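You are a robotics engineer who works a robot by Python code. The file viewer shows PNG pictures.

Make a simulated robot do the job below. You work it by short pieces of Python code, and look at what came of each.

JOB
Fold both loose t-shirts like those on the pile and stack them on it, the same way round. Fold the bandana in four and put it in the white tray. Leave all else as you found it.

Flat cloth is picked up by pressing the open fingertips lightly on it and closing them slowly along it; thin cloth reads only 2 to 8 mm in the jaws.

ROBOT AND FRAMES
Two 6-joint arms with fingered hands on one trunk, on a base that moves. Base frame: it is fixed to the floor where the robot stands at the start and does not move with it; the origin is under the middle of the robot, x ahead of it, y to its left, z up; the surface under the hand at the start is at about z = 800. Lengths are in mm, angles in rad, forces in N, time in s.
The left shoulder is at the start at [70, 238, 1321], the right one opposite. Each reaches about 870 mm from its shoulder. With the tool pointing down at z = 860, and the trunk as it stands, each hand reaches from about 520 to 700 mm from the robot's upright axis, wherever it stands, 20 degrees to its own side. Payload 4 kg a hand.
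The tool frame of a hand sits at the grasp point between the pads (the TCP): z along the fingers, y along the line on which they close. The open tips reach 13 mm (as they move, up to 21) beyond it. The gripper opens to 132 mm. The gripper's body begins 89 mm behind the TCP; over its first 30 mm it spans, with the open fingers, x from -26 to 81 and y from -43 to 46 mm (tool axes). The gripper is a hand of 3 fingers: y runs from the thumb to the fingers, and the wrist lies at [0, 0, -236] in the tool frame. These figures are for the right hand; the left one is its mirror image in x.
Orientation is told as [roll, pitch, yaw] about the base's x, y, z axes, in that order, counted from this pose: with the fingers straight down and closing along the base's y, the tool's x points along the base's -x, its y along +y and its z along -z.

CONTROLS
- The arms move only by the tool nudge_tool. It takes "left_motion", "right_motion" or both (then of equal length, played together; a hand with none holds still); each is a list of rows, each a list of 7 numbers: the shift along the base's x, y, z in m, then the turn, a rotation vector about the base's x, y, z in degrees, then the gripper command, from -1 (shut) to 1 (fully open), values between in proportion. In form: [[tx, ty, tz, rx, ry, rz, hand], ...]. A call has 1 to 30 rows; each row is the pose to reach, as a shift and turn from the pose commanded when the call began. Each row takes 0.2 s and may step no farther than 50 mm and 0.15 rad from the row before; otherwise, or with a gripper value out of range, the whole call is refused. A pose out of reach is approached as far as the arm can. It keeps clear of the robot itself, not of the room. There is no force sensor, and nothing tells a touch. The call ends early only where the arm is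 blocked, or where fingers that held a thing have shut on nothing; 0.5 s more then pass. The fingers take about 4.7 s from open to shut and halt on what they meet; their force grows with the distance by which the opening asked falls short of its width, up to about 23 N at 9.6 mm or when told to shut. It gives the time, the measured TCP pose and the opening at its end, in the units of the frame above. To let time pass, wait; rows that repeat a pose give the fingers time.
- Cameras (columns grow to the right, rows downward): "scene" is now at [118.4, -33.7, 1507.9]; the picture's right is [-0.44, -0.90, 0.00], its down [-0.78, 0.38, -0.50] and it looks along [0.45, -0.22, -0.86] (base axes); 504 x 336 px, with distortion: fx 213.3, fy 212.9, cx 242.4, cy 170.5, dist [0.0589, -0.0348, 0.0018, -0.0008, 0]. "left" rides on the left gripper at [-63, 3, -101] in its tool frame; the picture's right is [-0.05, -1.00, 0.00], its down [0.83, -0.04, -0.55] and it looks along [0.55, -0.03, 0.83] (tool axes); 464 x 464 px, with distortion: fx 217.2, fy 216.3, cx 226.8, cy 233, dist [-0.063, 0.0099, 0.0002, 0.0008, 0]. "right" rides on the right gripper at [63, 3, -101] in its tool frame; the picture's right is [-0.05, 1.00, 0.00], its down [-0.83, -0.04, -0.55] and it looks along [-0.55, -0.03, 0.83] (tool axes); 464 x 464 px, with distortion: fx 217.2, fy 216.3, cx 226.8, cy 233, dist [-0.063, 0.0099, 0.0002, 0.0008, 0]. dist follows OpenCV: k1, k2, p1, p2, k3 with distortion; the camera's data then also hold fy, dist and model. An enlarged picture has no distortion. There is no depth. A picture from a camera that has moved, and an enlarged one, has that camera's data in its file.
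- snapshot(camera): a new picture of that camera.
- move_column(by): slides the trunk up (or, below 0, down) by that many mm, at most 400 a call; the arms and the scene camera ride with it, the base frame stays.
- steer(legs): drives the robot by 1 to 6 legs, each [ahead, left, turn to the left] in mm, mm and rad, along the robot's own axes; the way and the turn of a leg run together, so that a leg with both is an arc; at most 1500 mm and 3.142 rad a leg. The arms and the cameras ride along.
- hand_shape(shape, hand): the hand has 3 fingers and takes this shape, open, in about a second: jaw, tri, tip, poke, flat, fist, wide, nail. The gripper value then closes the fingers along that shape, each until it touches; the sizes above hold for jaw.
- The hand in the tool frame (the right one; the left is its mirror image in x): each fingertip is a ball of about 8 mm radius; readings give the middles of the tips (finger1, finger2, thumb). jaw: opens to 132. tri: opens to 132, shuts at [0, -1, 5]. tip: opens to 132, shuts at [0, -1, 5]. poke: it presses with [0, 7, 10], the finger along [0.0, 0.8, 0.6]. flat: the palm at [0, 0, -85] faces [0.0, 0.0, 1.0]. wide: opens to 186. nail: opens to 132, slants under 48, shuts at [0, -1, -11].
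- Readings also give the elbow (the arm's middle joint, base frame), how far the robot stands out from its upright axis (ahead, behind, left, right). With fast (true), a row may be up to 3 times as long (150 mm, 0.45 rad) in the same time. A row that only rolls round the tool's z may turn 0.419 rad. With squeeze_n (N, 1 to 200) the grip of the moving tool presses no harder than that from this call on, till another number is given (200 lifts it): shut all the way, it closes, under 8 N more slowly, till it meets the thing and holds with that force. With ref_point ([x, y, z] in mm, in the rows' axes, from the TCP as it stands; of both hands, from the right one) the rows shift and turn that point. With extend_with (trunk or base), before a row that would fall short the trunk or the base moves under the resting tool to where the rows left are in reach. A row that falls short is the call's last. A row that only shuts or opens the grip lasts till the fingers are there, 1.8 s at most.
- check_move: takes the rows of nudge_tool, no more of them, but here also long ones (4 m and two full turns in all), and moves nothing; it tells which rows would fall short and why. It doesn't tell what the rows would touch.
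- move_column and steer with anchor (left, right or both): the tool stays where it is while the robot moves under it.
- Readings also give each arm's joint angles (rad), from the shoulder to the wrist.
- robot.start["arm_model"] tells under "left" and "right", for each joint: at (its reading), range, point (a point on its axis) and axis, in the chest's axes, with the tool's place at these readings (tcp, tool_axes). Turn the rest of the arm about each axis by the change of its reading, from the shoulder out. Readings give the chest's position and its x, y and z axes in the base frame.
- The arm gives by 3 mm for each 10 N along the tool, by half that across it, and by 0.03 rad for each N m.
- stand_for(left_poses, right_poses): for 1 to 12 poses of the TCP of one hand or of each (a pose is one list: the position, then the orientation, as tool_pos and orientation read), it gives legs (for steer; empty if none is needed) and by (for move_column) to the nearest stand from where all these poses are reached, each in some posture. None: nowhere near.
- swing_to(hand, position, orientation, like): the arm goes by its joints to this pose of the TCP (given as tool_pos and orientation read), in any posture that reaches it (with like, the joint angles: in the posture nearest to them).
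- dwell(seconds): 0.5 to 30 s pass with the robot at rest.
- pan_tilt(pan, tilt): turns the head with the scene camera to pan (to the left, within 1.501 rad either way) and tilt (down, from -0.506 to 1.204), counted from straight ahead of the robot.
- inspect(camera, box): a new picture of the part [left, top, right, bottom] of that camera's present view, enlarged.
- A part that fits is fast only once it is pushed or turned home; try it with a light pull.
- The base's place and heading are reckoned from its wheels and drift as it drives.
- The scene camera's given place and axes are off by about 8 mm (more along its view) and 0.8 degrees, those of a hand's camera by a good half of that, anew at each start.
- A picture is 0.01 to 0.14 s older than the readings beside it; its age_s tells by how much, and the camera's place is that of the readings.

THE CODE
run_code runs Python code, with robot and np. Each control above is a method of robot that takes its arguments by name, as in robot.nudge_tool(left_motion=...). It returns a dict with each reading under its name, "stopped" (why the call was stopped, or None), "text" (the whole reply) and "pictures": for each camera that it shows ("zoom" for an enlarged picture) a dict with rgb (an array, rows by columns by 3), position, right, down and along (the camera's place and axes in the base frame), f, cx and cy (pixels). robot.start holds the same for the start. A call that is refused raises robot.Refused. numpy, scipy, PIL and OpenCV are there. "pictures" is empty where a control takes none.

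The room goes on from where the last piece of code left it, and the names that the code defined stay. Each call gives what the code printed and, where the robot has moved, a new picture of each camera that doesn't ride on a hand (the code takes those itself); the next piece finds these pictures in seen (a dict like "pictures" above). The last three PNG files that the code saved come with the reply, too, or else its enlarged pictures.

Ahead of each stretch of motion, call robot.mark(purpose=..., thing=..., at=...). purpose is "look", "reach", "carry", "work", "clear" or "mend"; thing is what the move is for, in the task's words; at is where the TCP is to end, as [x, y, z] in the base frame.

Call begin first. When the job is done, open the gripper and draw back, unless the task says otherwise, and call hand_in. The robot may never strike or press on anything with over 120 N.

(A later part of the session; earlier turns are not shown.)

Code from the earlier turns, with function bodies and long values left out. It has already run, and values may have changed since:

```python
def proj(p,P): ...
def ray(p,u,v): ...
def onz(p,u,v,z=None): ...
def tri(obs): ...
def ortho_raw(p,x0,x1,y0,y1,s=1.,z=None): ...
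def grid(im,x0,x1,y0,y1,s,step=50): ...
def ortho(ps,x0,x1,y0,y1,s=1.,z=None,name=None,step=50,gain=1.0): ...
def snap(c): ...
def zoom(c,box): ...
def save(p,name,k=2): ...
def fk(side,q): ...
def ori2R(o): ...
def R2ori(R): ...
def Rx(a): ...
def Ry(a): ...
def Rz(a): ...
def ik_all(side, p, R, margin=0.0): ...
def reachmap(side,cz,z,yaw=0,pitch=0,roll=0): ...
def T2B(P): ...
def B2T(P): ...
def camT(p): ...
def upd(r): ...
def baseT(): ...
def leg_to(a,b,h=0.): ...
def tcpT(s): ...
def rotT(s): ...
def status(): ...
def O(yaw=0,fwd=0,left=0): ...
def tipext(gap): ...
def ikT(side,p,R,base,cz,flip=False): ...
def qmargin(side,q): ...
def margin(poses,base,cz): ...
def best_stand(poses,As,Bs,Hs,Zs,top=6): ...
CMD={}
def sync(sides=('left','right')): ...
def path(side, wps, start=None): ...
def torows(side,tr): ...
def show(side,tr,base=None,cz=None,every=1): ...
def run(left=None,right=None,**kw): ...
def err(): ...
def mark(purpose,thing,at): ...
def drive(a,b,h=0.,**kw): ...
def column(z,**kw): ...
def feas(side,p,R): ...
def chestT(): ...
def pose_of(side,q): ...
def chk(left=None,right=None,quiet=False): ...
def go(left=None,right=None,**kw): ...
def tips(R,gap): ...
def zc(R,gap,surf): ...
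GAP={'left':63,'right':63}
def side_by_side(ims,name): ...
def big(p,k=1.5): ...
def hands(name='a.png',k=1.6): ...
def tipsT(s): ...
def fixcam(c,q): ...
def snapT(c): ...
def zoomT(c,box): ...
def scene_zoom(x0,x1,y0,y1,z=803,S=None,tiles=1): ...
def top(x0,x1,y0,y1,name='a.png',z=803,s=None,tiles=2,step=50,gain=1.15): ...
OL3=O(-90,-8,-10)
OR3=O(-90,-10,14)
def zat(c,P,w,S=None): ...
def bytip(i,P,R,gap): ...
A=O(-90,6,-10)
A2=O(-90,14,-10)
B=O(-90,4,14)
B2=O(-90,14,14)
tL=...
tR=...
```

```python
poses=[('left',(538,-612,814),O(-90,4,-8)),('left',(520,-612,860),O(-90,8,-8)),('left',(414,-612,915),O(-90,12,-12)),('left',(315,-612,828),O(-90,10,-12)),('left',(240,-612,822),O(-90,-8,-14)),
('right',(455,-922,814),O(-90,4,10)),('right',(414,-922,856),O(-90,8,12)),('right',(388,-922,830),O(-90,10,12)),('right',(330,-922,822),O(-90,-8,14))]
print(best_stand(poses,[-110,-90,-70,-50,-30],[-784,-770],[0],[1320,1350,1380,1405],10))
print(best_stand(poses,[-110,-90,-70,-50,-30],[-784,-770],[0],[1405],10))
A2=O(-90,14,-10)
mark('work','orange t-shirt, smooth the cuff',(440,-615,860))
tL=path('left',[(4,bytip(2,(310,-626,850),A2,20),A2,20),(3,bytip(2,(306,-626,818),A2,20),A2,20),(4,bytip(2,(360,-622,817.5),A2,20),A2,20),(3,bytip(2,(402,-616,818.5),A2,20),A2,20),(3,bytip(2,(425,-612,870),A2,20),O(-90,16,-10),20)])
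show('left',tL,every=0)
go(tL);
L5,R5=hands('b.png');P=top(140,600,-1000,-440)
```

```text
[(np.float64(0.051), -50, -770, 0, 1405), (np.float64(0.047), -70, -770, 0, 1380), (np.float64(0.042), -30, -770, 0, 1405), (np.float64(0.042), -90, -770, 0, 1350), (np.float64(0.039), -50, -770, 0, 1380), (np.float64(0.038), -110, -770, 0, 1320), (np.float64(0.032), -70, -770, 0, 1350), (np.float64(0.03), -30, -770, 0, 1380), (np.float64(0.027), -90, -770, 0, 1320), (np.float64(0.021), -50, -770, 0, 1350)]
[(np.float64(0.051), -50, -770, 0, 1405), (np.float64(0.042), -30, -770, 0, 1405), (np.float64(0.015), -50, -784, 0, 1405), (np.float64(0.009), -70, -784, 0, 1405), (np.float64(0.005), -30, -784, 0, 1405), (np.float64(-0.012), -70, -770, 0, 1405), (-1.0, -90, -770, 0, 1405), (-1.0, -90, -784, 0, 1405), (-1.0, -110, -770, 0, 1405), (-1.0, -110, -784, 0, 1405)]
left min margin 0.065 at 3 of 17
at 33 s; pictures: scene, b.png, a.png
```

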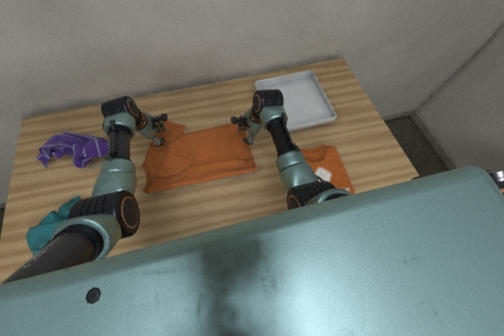

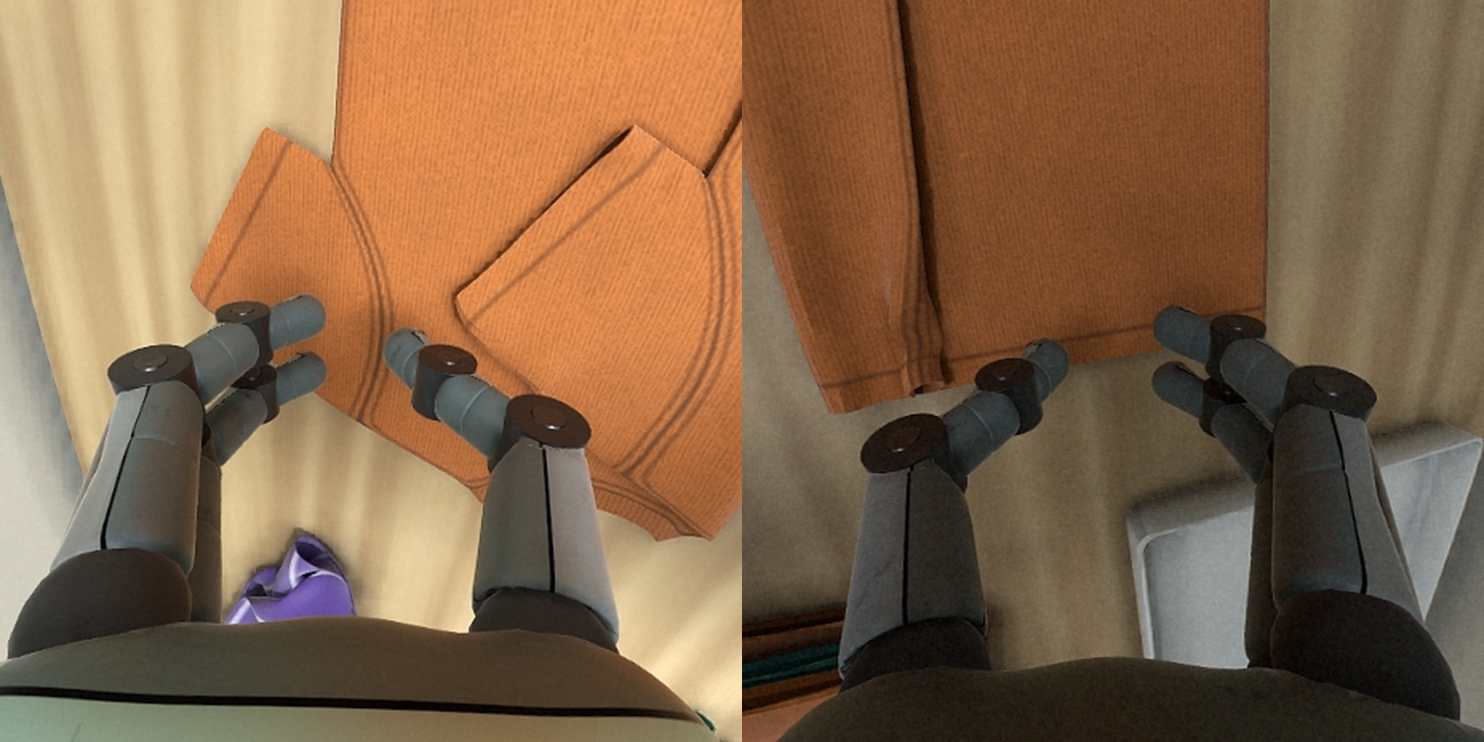

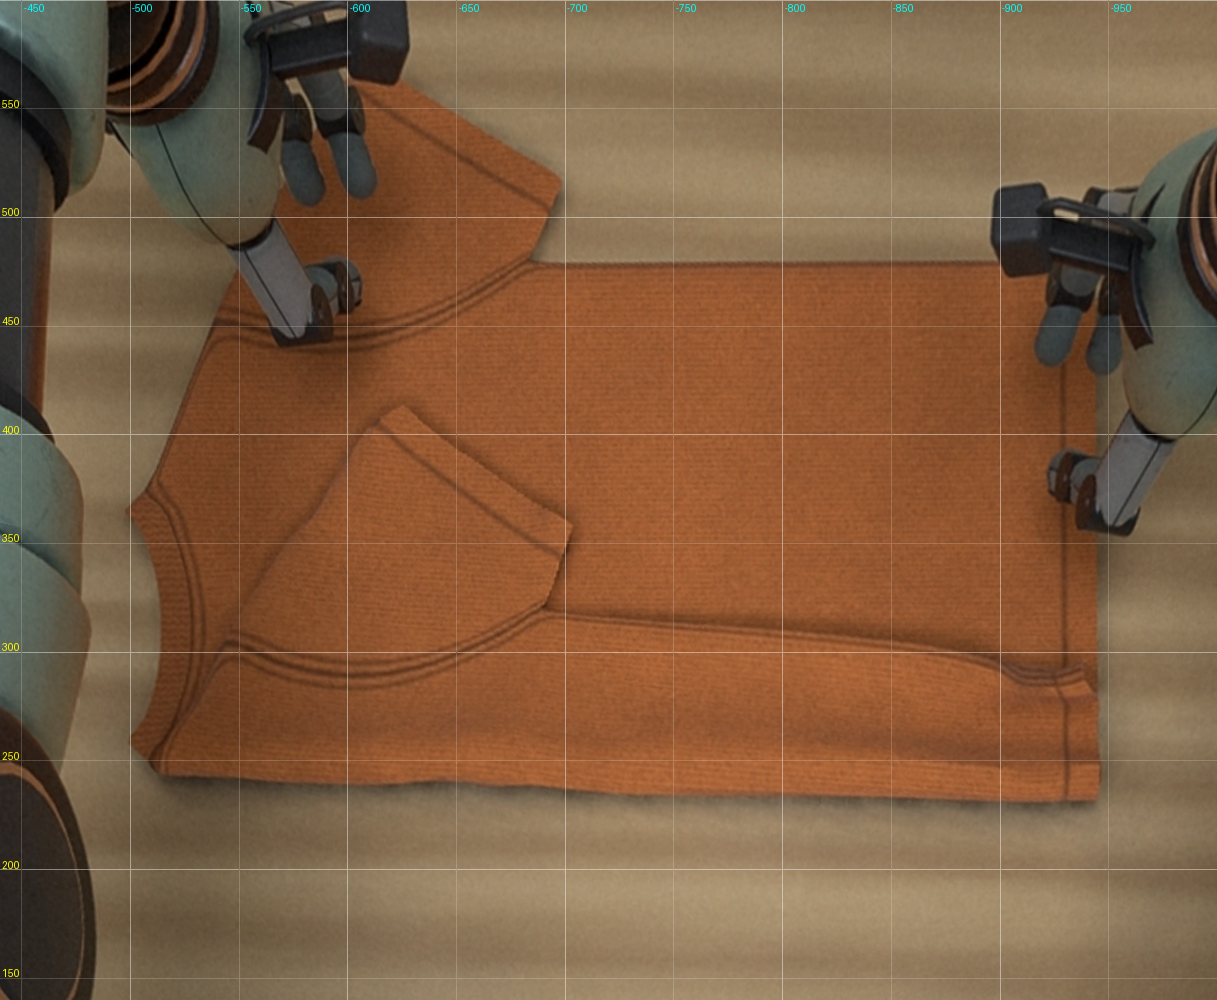

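```python
mark('reach','orange t-shirt, far sleeve and hem corner',(538,-612,845))
drive(-52,-772);status()
OL=O(-90,5,-8);OR=O(-90,5,10)
tL=path('left',[(5,(538,-612,845),OL,20)]);tR=path('right',[(5,(455,-922,845),OR,20)])
show('left',tL,every=0);show('right',tR,every=0)
go(tL,tR);status()
L3,R3=hands('b.png')
def hand_ortho(L,R,name='a.png',z=803,w=220):
    ims=[]
    for s,p in(('left',L),('right',R)):
        if p is None: continue
        c=np.round(tcpT(s)[:2]/20)*20
        ims.append(ortho(p,c[0]-w/2,c[0]+w/2,c[1]-w/2,c[1]+w/2,700/w,step=20,z=z,gain=1.0 if s=='left' else 1.4))
    side_by_side(ims,name)
hand_ortho(L3,R3)
```

```text
t 35.4 stopped None base [-4.82070e+01 -7.72082e+02 -1.10000e-02] chest z 1405.3
  left [ 597.7 -605.6  878.4] [ 15.7 -10.  -90.8] gap 20.9 q [0.56, -0.05, 0.0, 0.96, 0.13, -1.24, 0.01]
  right [ 520.2 -916.9  879.5] [ 13.6  14.  -90.8] gap 29.2 q [0.31, -0.1, 0.0, 1.33, 0.14, -1.4, 0.04]
left min margin 0.097 at 4 of 5
right min margin 0.044 at 4 of 5
t 37.0 stopped None base [-4.83050e+01 -7.72105e+02 -1.10000e-02] chest z 1405.3
  left [ 537.5 -612.4  845.4] [  5.   -7.8 -89.9] gap 20.9 q [0.51, -0.08, 0.0, 0.96, 0.07, -1.38, 0.04]
  right [ 454.4 -922.3  845.1] [  5.2  10.  -90. ] gap 19.1 q [0.22, -0.13, 0.0, 1.38, 0.05, -1.5, 0.02]
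at 37 s; pictures: scene, b.png, a.png
```

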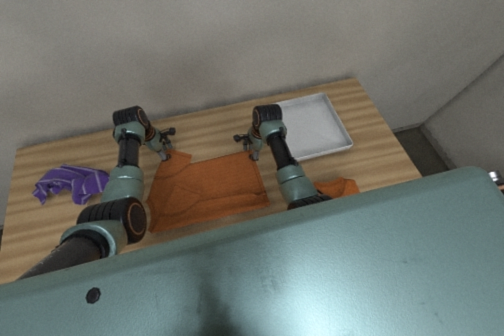

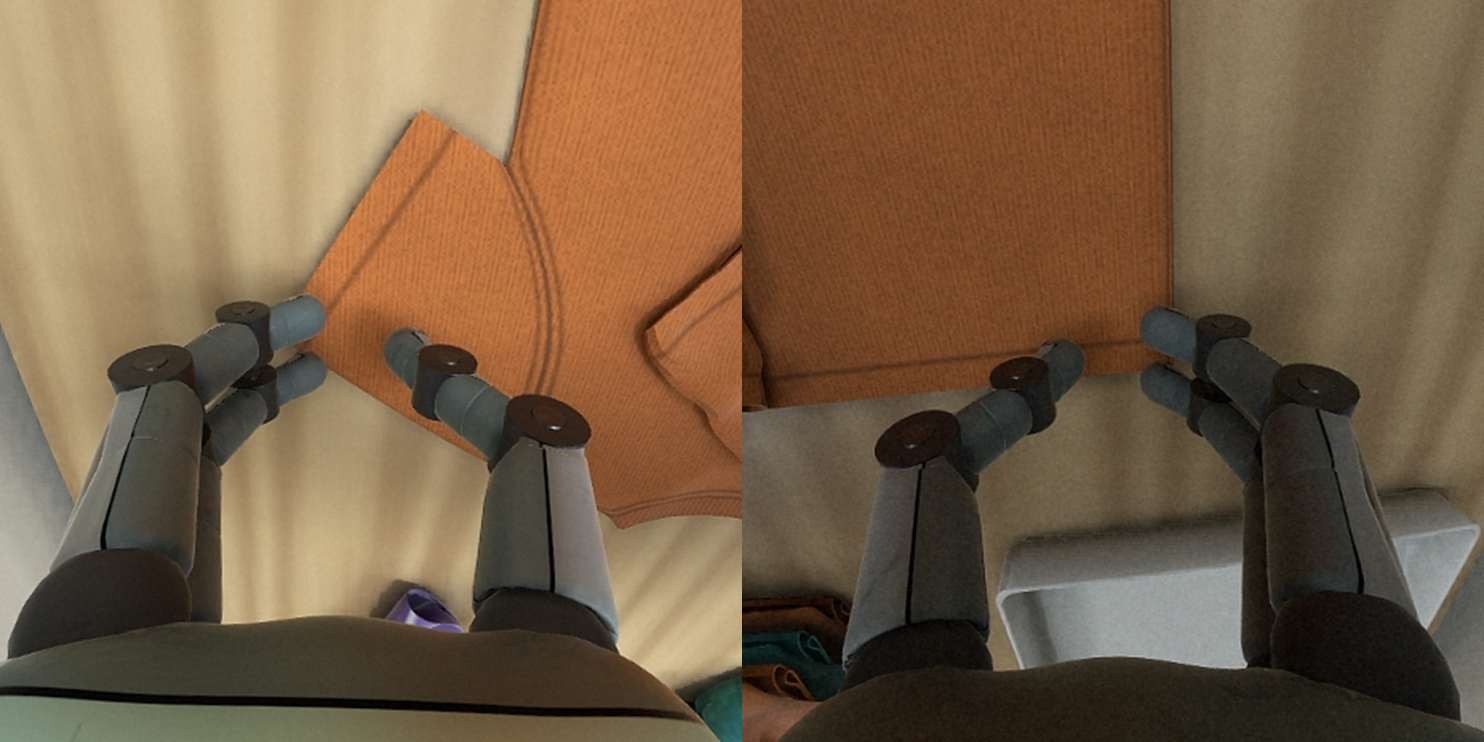

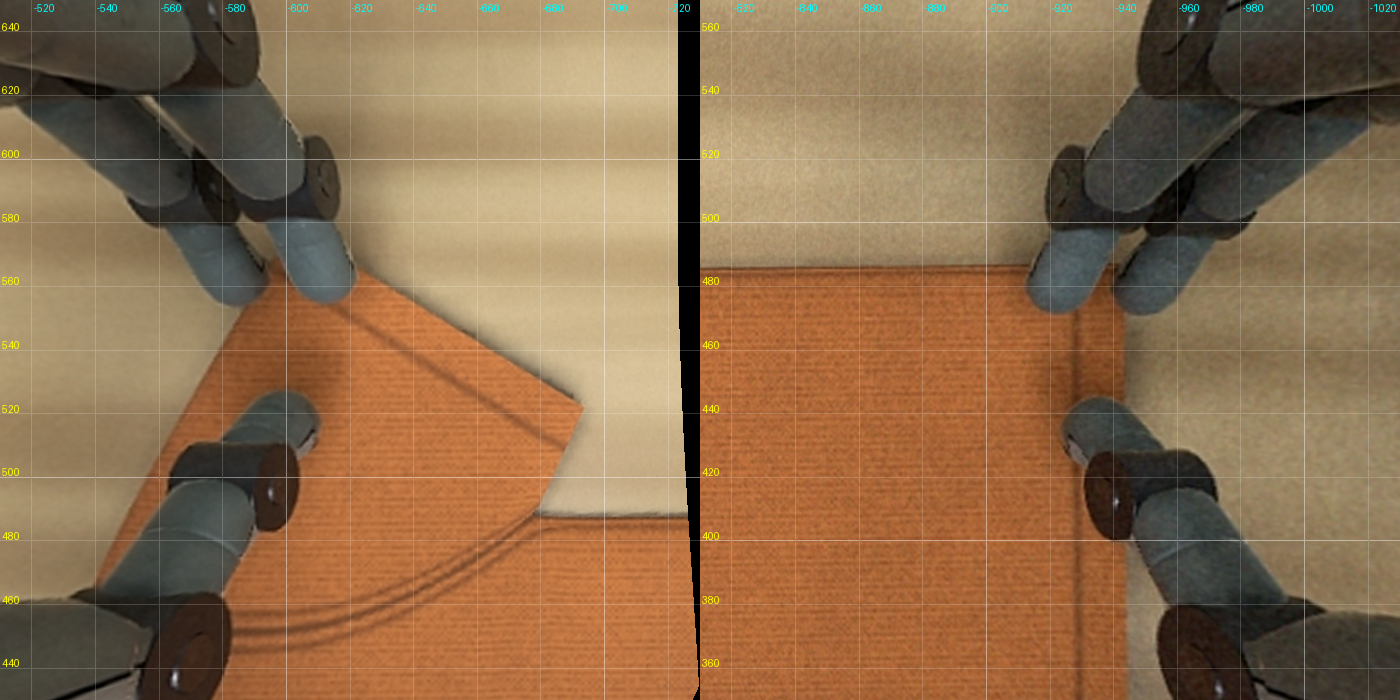

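```python
def pinch(P,R,gap,surf=803,press=2.0,shift=(0,0,0),nd=(3,2),nc=None):
    z=zc(R,gap,surf)-press;P=np.array([P[0],P[1],z]);nc=nc or int(np.ceil(gap/4))+1
    return [(nd[0],P+[0,0,8],R,gap),(nd[1],P,R,gap),(nc,P+np.array(shift)+[0,0,-1.0],R,0),(1,None,None,0)]
def lin(side,wps,start=None):
    # piecewise linear
    st=start or (CMD[side][0],CMD[side][1],GAP[side]);out=[]
    for w in wps:
        t=path(side,[w],st);out+=t;st=t[-1]
    return out
tL=lin('left',pinch((545,-609),OL,20,shift=(-10,0,0)));tR=lin('right',pinch((462,-921),OR,20,shift=(-10,0,0)))
go(tL,tR);status();err()
Lc,Rc=hands('b.png')
mark('work','orange t-shirt, fold far side in',(430,-610,912))
tL=path('left',[(3,(526,-609,853),O(-90,6,-9),0),(3,(488,-609,895),O(-90,7,-10),0),(3,(430,-609,910),O(-90,8,-11),0)])
tR=path('right',[(3,(451,-921,831),O(-90,6,11),0),(3,(441,-921,846),O(-90,7,12),0),(3,(424,-921,853),O(-90,8,13),0)])
go(tL,tR);status();err()
L5,R5=hands('c.png');P=top(140,600,-1000,-440)
```

```text
t 39.9 stopped None base [-4.83050e+01 -7.72105e+02 -1.10000e-02] chest z 1405.4
  left [ 535.5 -609.2  816.4] [  5.2  -7.7 -90. ] gap 0.0 q [0.54, -0.07, 0.0, 0.82, 0.08, -1.26, 0.03]
  right [ 451.5 -921.1  815.3] [  5.3  10.  -90. ] gap 2.9 q [0.22, -0.12, 0.0, 1.27, 0.05, -1.4, 0.01]
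  left meas-cmd [ 0.5 -0.2  2.8] tips [[-12.1, 4.7, 5.9], [12.0, 3.9, 6.3], [0.1, -5.1, 4.7]] gap 0.0
  right meas-cmd [-0.5 -0.1  1.7] tips [[11.6, 1.0, 1.5], [-12.4, 6.0, 3.9], [0.1, -0.9, -0.9]] gap 2.9
t 42.3 stopped None base [-4.83050e+01 -7.72105e+02 -1.10000e-02] chest z 1405.3
  left [ 429.9 -608.9  911. ] [  7.9 -10.7 -90.2] gap 0.0 q [0.1, -0.09, 0.0, 1.73, 0.1, -1.69, 0.04]
  right [ 423.7 -921.   853.4] [  7.8  13.3 -89.9] gap 0.0 q [0.08, -0.11, 0.0, 1.56, 0.12, -1.5, 0.01]
  left meas-cmd [-0.1  0.1  1. ] tips [[-11.8, 3.3, 4.6], [12.0, 3.5, 5.2], [0.0, -3.4, 3.2]] gap 0.0
  right meas-cmd [-0.3 -0.   0.4] tips [[12.5, -0.5, 1.7], [-12.6, 5.8, 4.7], [0.2, -1.1, -1.0]] gap 0.0
at 43 s; pictures: scene, b.png, c.png, a.png
```

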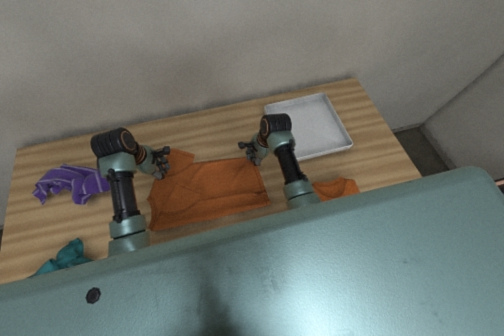

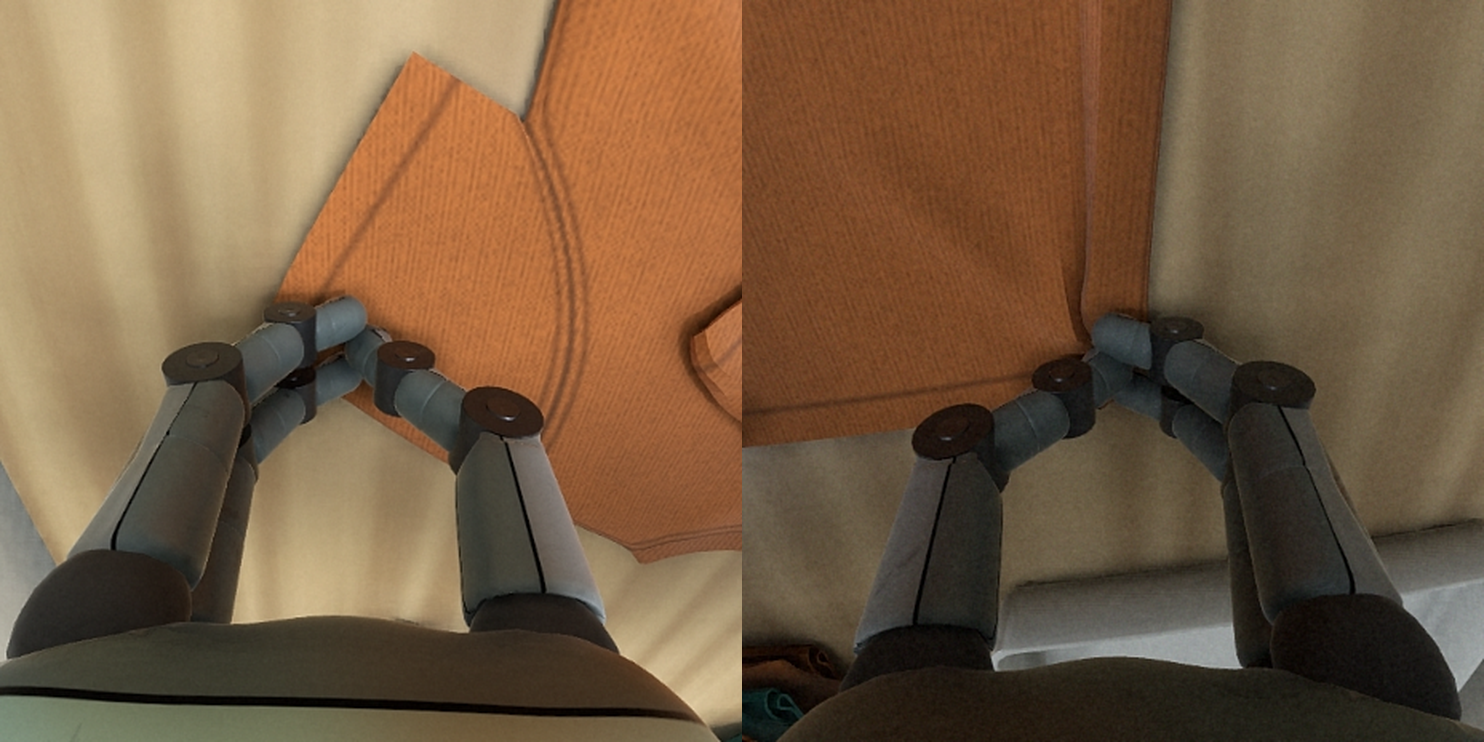

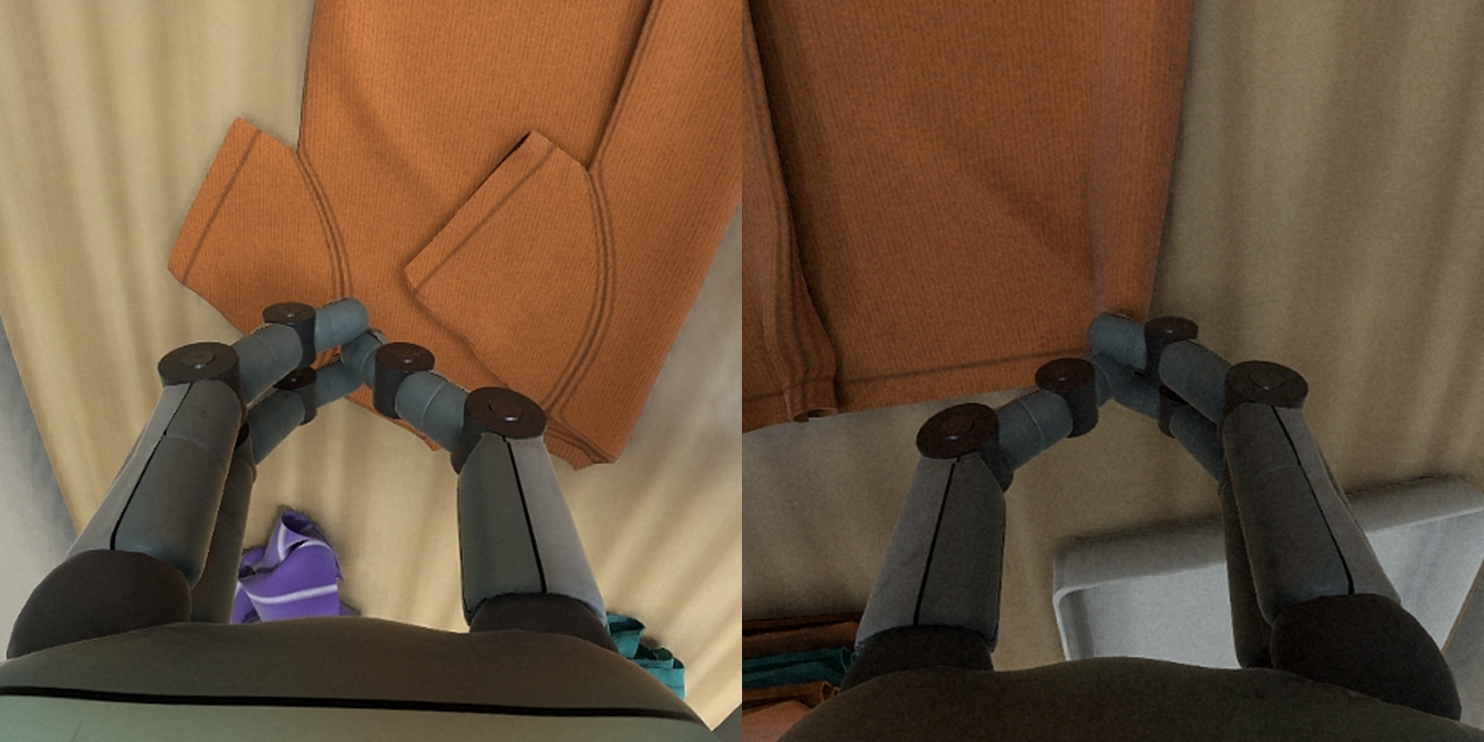

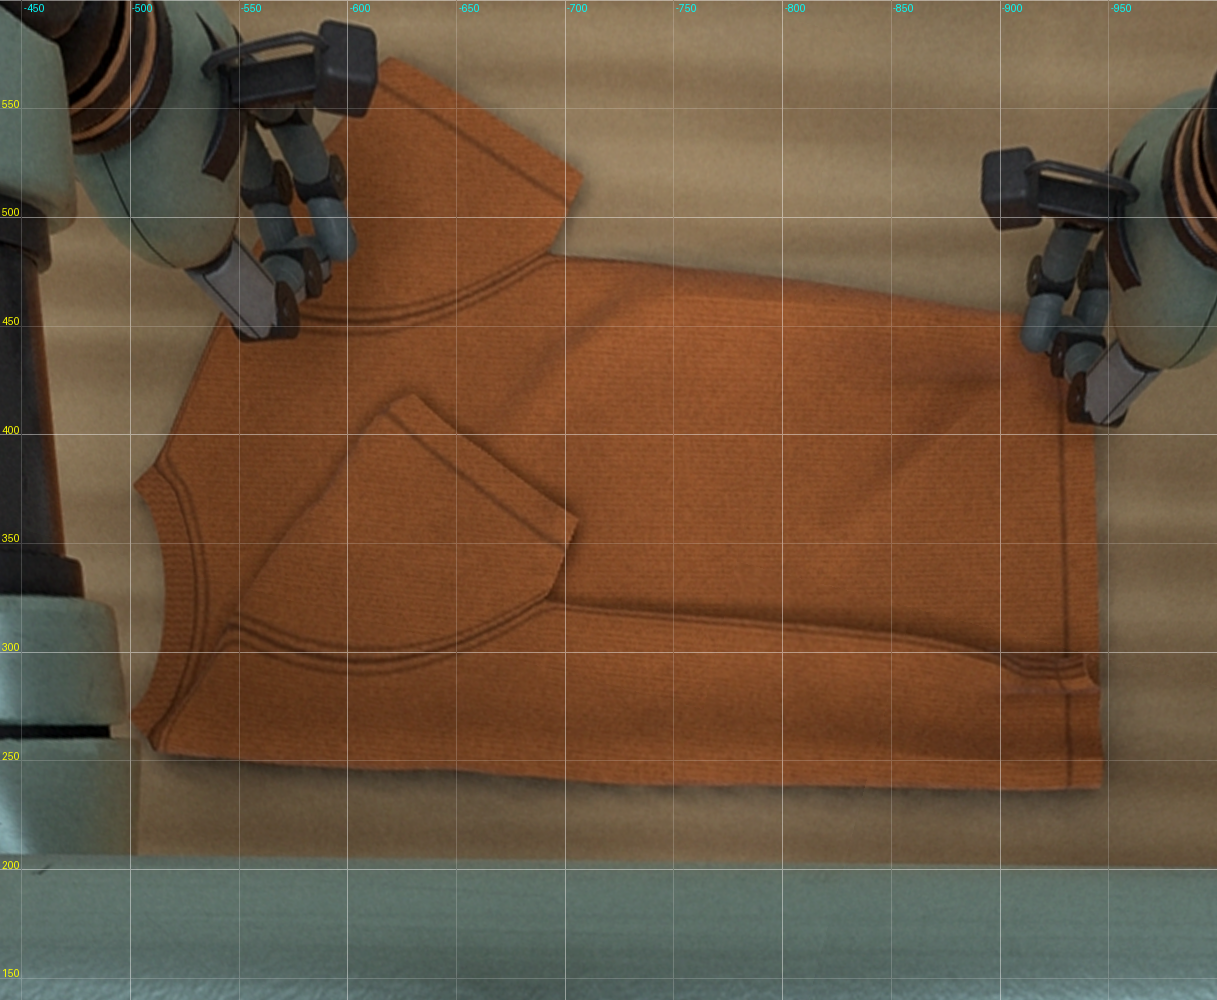

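```python
side_by_side([ortho(L5,420,620,-740,-540,3.5,step=20,z=803),ortho(Lc,420,620,-740,-540,3.5,step=20,z=803)],'a.png')
side_by_side([big(zoomT('right',[150,130,330,310]),1.6),big(zat('scene',(430,-900,830),200),1.45)],'b.png')
```

```text
at 43 s; pictures: a.png, b.png
```

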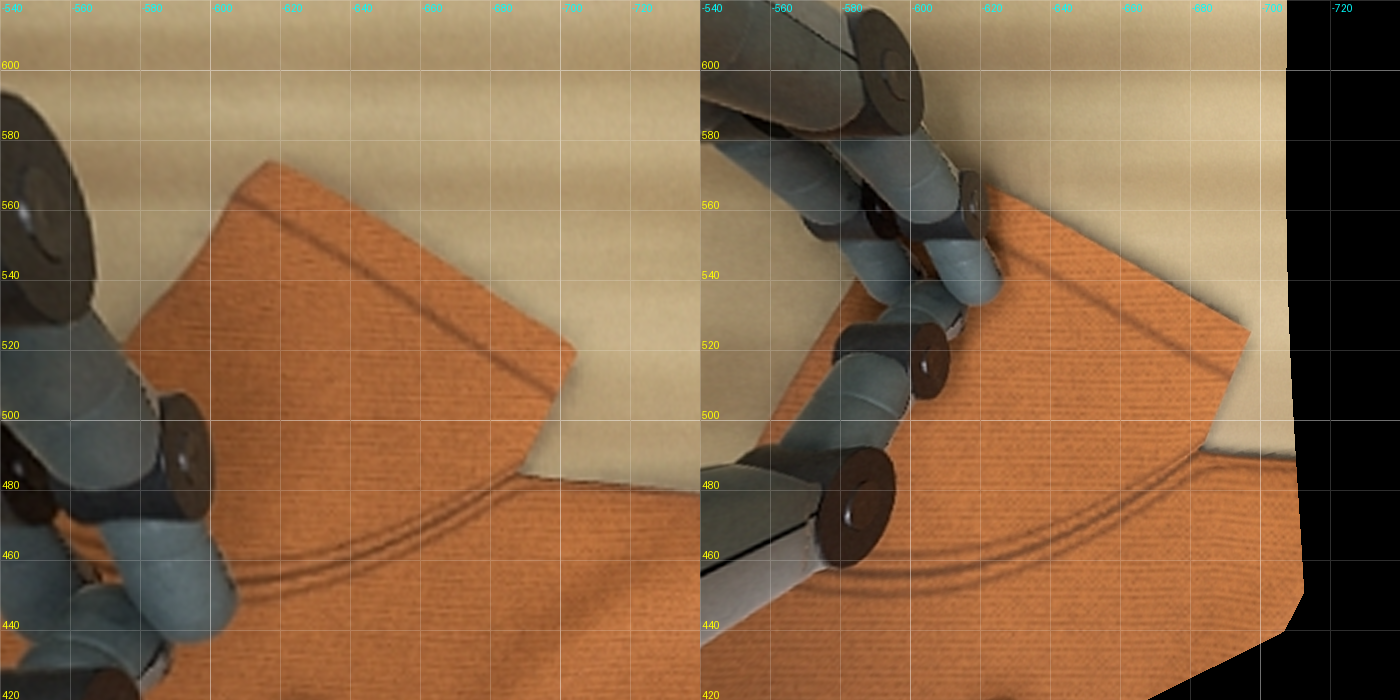

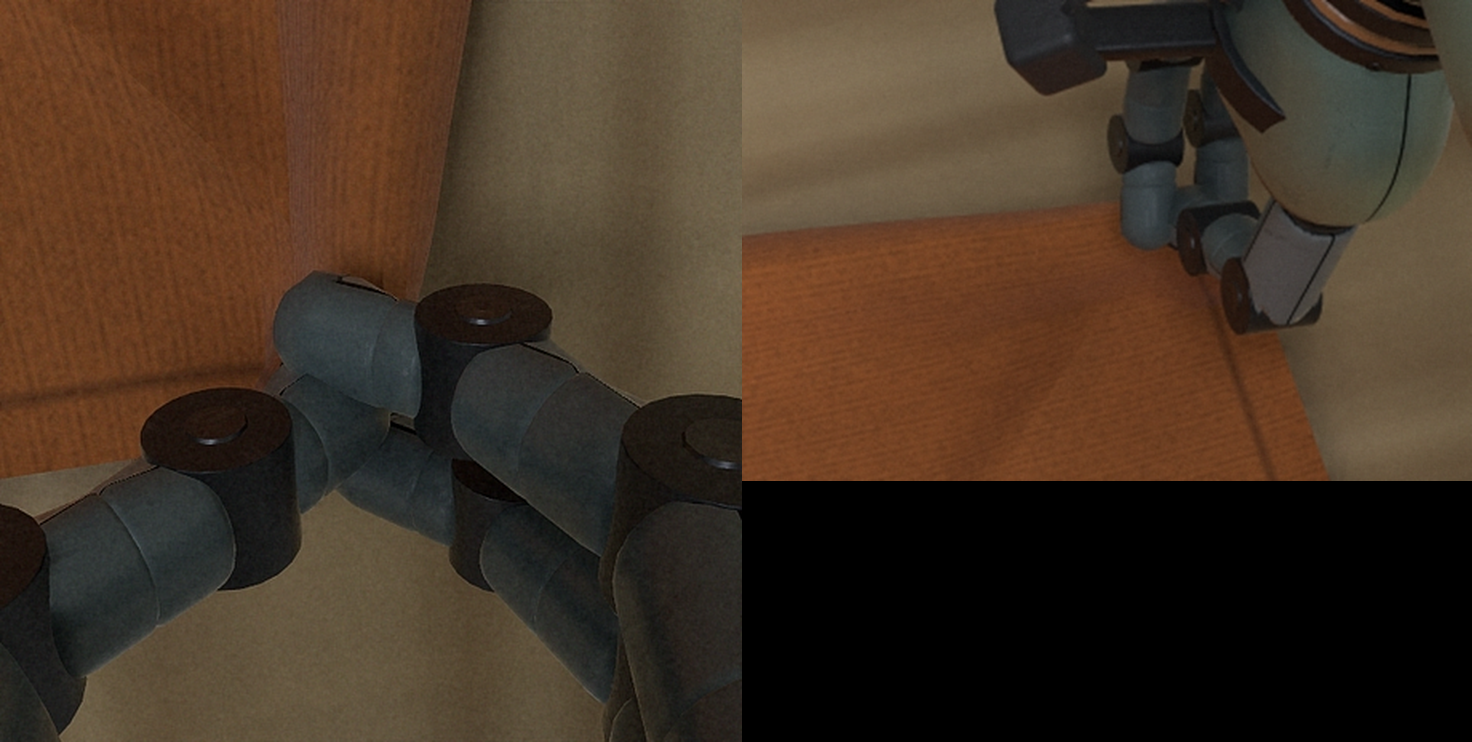

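```python
mark('mend','orange t-shirt, far sleeve',(529,-626,814))
OL=O(-90,4,-7)
tL=path('left',[(4,(500,-620,880),O(-90,6,-9),20),(3,(529,-626,835),OL,31)])
tL+=lin('left',pinch((529,-626),OL,31,shift=(-8,0,0),nd=(2,2)),tL[-1])
show('left',tL,every=0)
go(tL);status();err()
Lc,Rc=hands('b.png')
```

```text
left min margin 0.065 at 6 of 21
t 48.5 stopped None base [-4.83050e+01 -7.72105e+02 -1.10000e-02] chest z 1405.3
  left [ 521.2 -626.1  814.8] [  4.1  -6.9 -89.9] gap 2.5 q [0.5, -0.1, 0.0, 0.88, 0.02, -1.3, 0.06]
  right [ 423.  -921.3  853.6] [  7.9  13.3 -89.9] gap 0.0 q [0.08, -0.11, 0.0, 1.56, 0.12, -1.5, 0.0]
  left meas-cmd [ 0.2 -0.1  1.1] tips [[-11.9, 4.8, 2.7], [12.3, 6.5, 4.4], [-0.8, -3.6, 0.8]] gap 2.5
  right meas-cmd [-1.  -0.3  0.6] tips [[12.5, -0.5, 1.7], [-12.6, 5.8, 4.7], [0.2, -1.1, -1.0]] gap 0.0
at 48 s; pictures: scene, b.png
```

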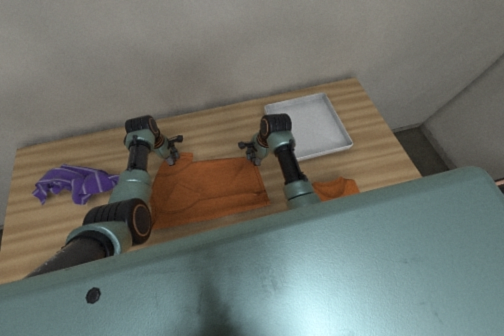

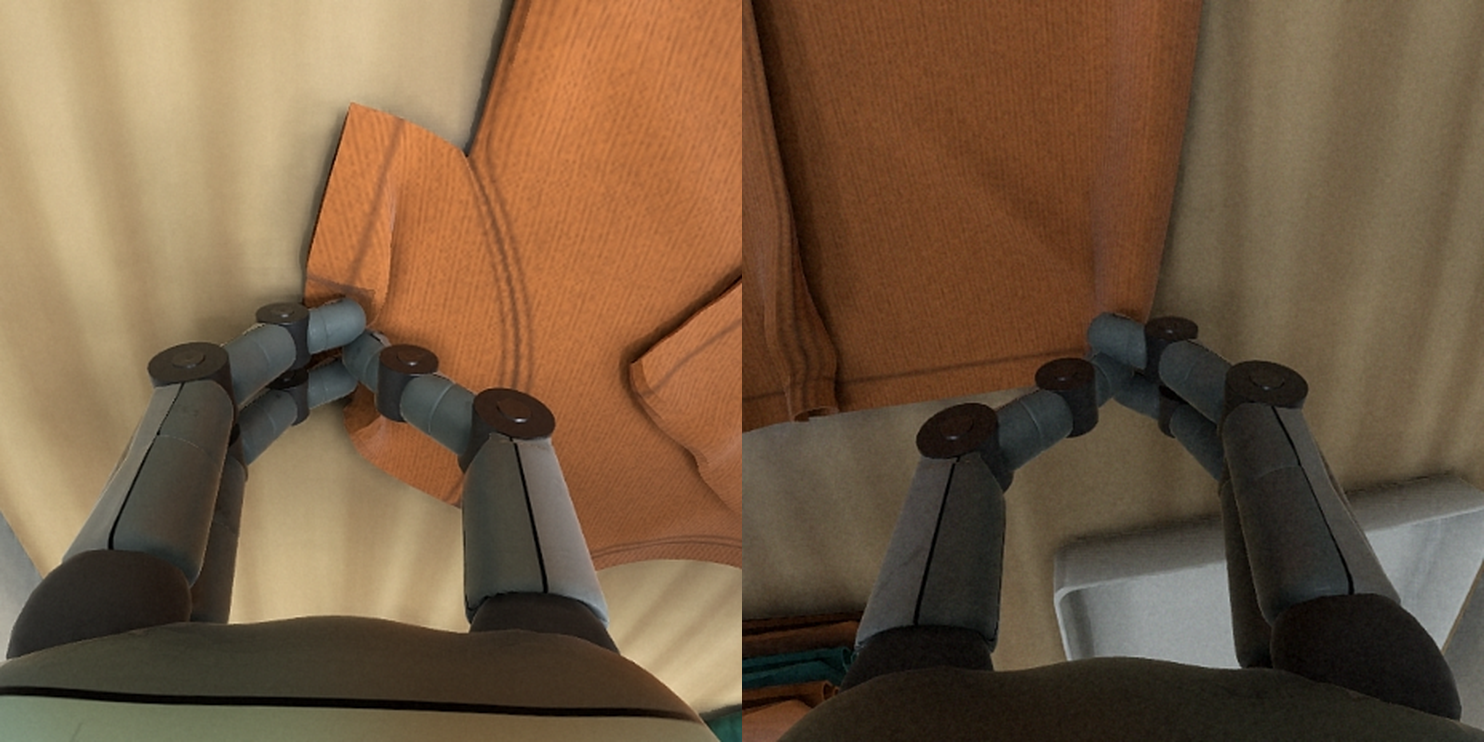

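```python
mark('work','orange t-shirt, fold far side in',(395,-624,892))
tL=path('left',[(3,(514,-626,846),O(-90,6,-9),0),(3,(480,-625,886),O(-90,7,-10),0),(3,(432,-624,900),O(-90,8,-11),0),(2,(400,-624,890),O(-90,8,-11),0)])
tR=path('right',[(4,(423,-921,856),O(-90,8,13),0),(4,(412,-921,860),O(-90,8,13),0),(3,(396,-921,854),O(-90,8,13),0)])
go(tL,tR);status();err()
L5,R5=hands('c.png');P=top(190,600,-1000,-440)
```

```text
t 51.2 stopped None base [-4.83050e+01 -7.72105e+02 -1.10000e-02] chest z 1405.3
  left [ 399.5 -623.7  890.8] [  8.1 -11.  -90. ] gap 2.2 q [-0.0, -0.14, 0.0, 1.78, 0.05, -1.63, 0.02]
  right [ 395.1 -921.3  854.8] [  7.9  13.3 -89.9] gap 0.0 q [-0.01, -0.12, 0.0, 1.66, 0.11, -1.52, -0.0]
  left meas-cmd [-0.5  0.3  0.8] tips [[-11.7, 3.5, 2.8], [12.1, 4.9, 4.2], [-0.8, -3.6, 0.8]] gap 2.2
  right meas-cmd [-0.9 -0.3  0.8] tips [[12.5, -0.5, 1.7], [-12.6, 5.8, 4.7], [0.2, -1.1, -1.0]] gap 0.0
at 52 s; pictures: scene, c.png, a.png
```

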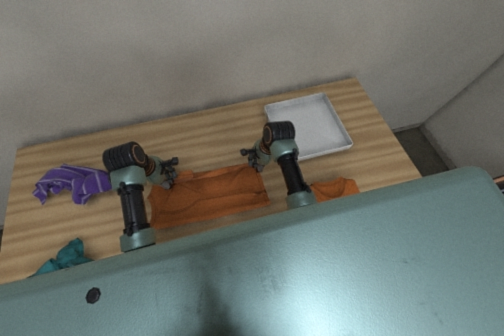

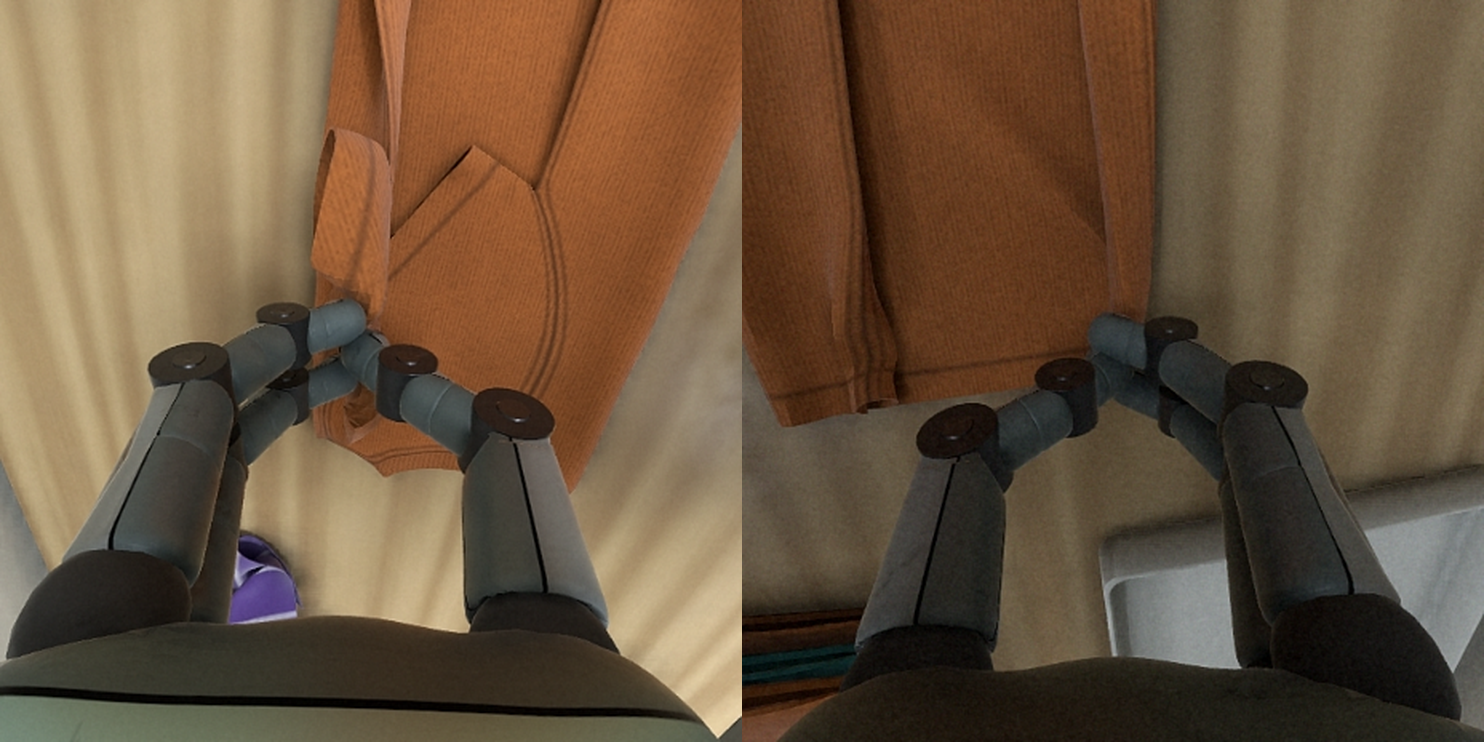

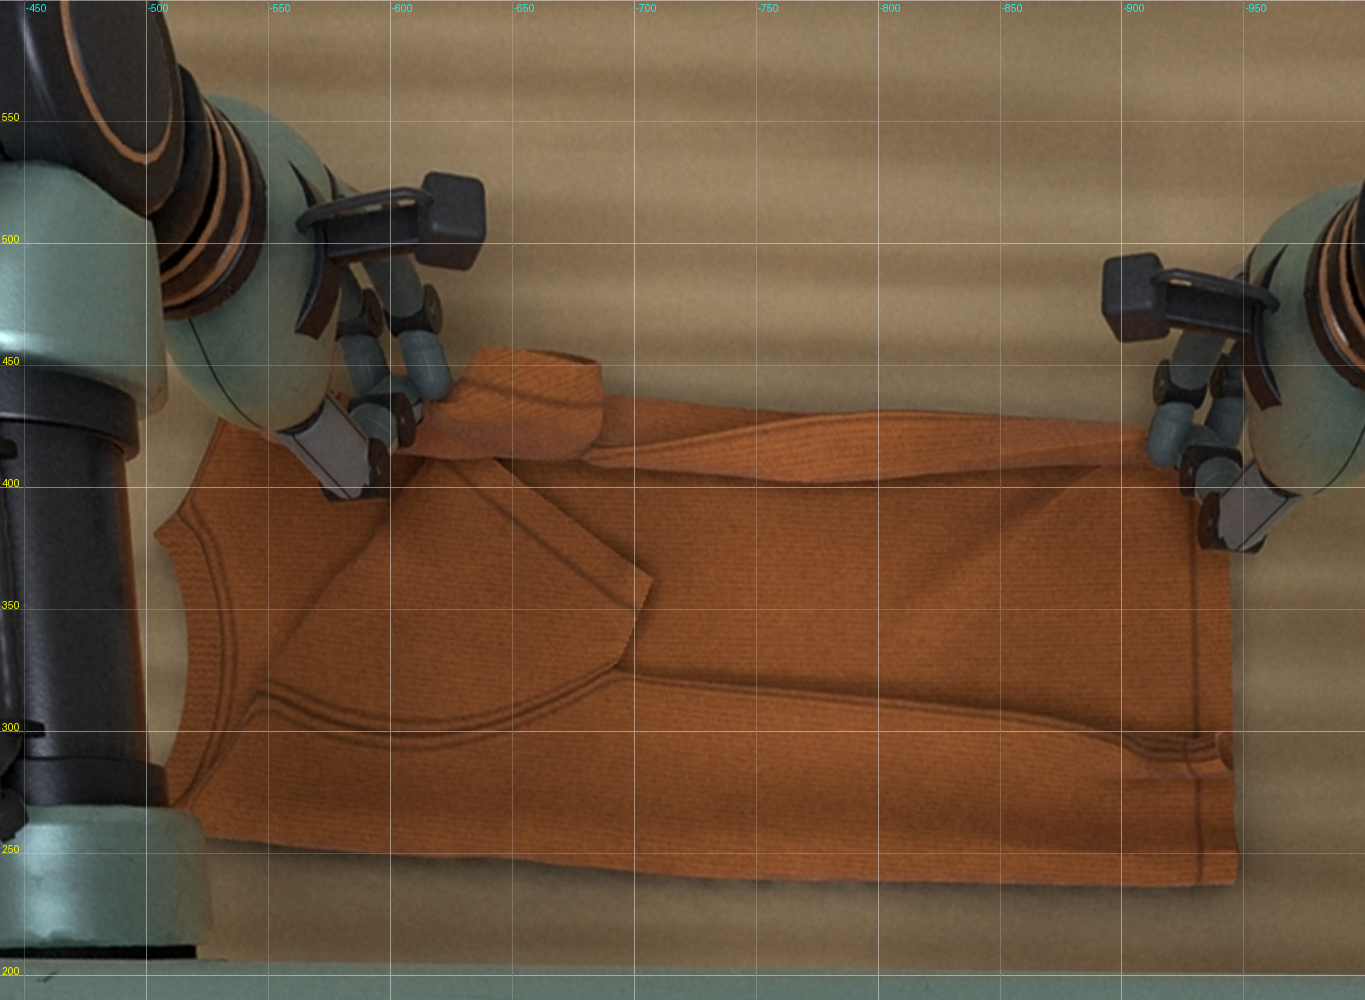

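```python
mark('work','orange t-shirt, fold far side in',(338,-624,832))
tL=path('left',[(3,(360,-624,866),O(-90,8,-12),0),(3,(338,-624,832),O(-90,8,-13),0)])
tR=path('right',[(3,(378,-921,846),O(-90,8,13),0),(3,(366,-921,828),O(-90,8,13),0)])
go(tL,tR);status();err()
L5,R5=hands('c.png');P=top(190,520,-1000,-460)
```

```text
t 53.1 stopped None base [-4.83050e+01 -7.72105e+02 -1.10000e-02] chest z 1405.3
  left [ 337.5 -623.6  832.9] [  8.  -12.7 -90. ] gap 2.2 q [-0.2, -0.12, 0.0, 1.78, 0.11, -1.45, -0.01]
  right [ 365.  -921.1  828.7] [  7.9  13.3 -89.9] gap 0.0 q [-0.1, -0.13, 0.0, 1.67, 0.11, -1.44, -0.02]
  left meas-cmd [-0.5  0.4  0.9] tips [[-11.7, 3.5, 2.8], [12.1, 4.9, 4.2], [-0.8, -3.6, 0.8]] gap 2.2
  right meas-cmd [-1.  -0.1  0.7] tips [[12.5, -0.5, 1.7], [-12.6, 5.8, 4.7], [0.2, -1.1, -1.0]] gap 0.0
at 53 s; pictures: scene, c.png, a.png
```

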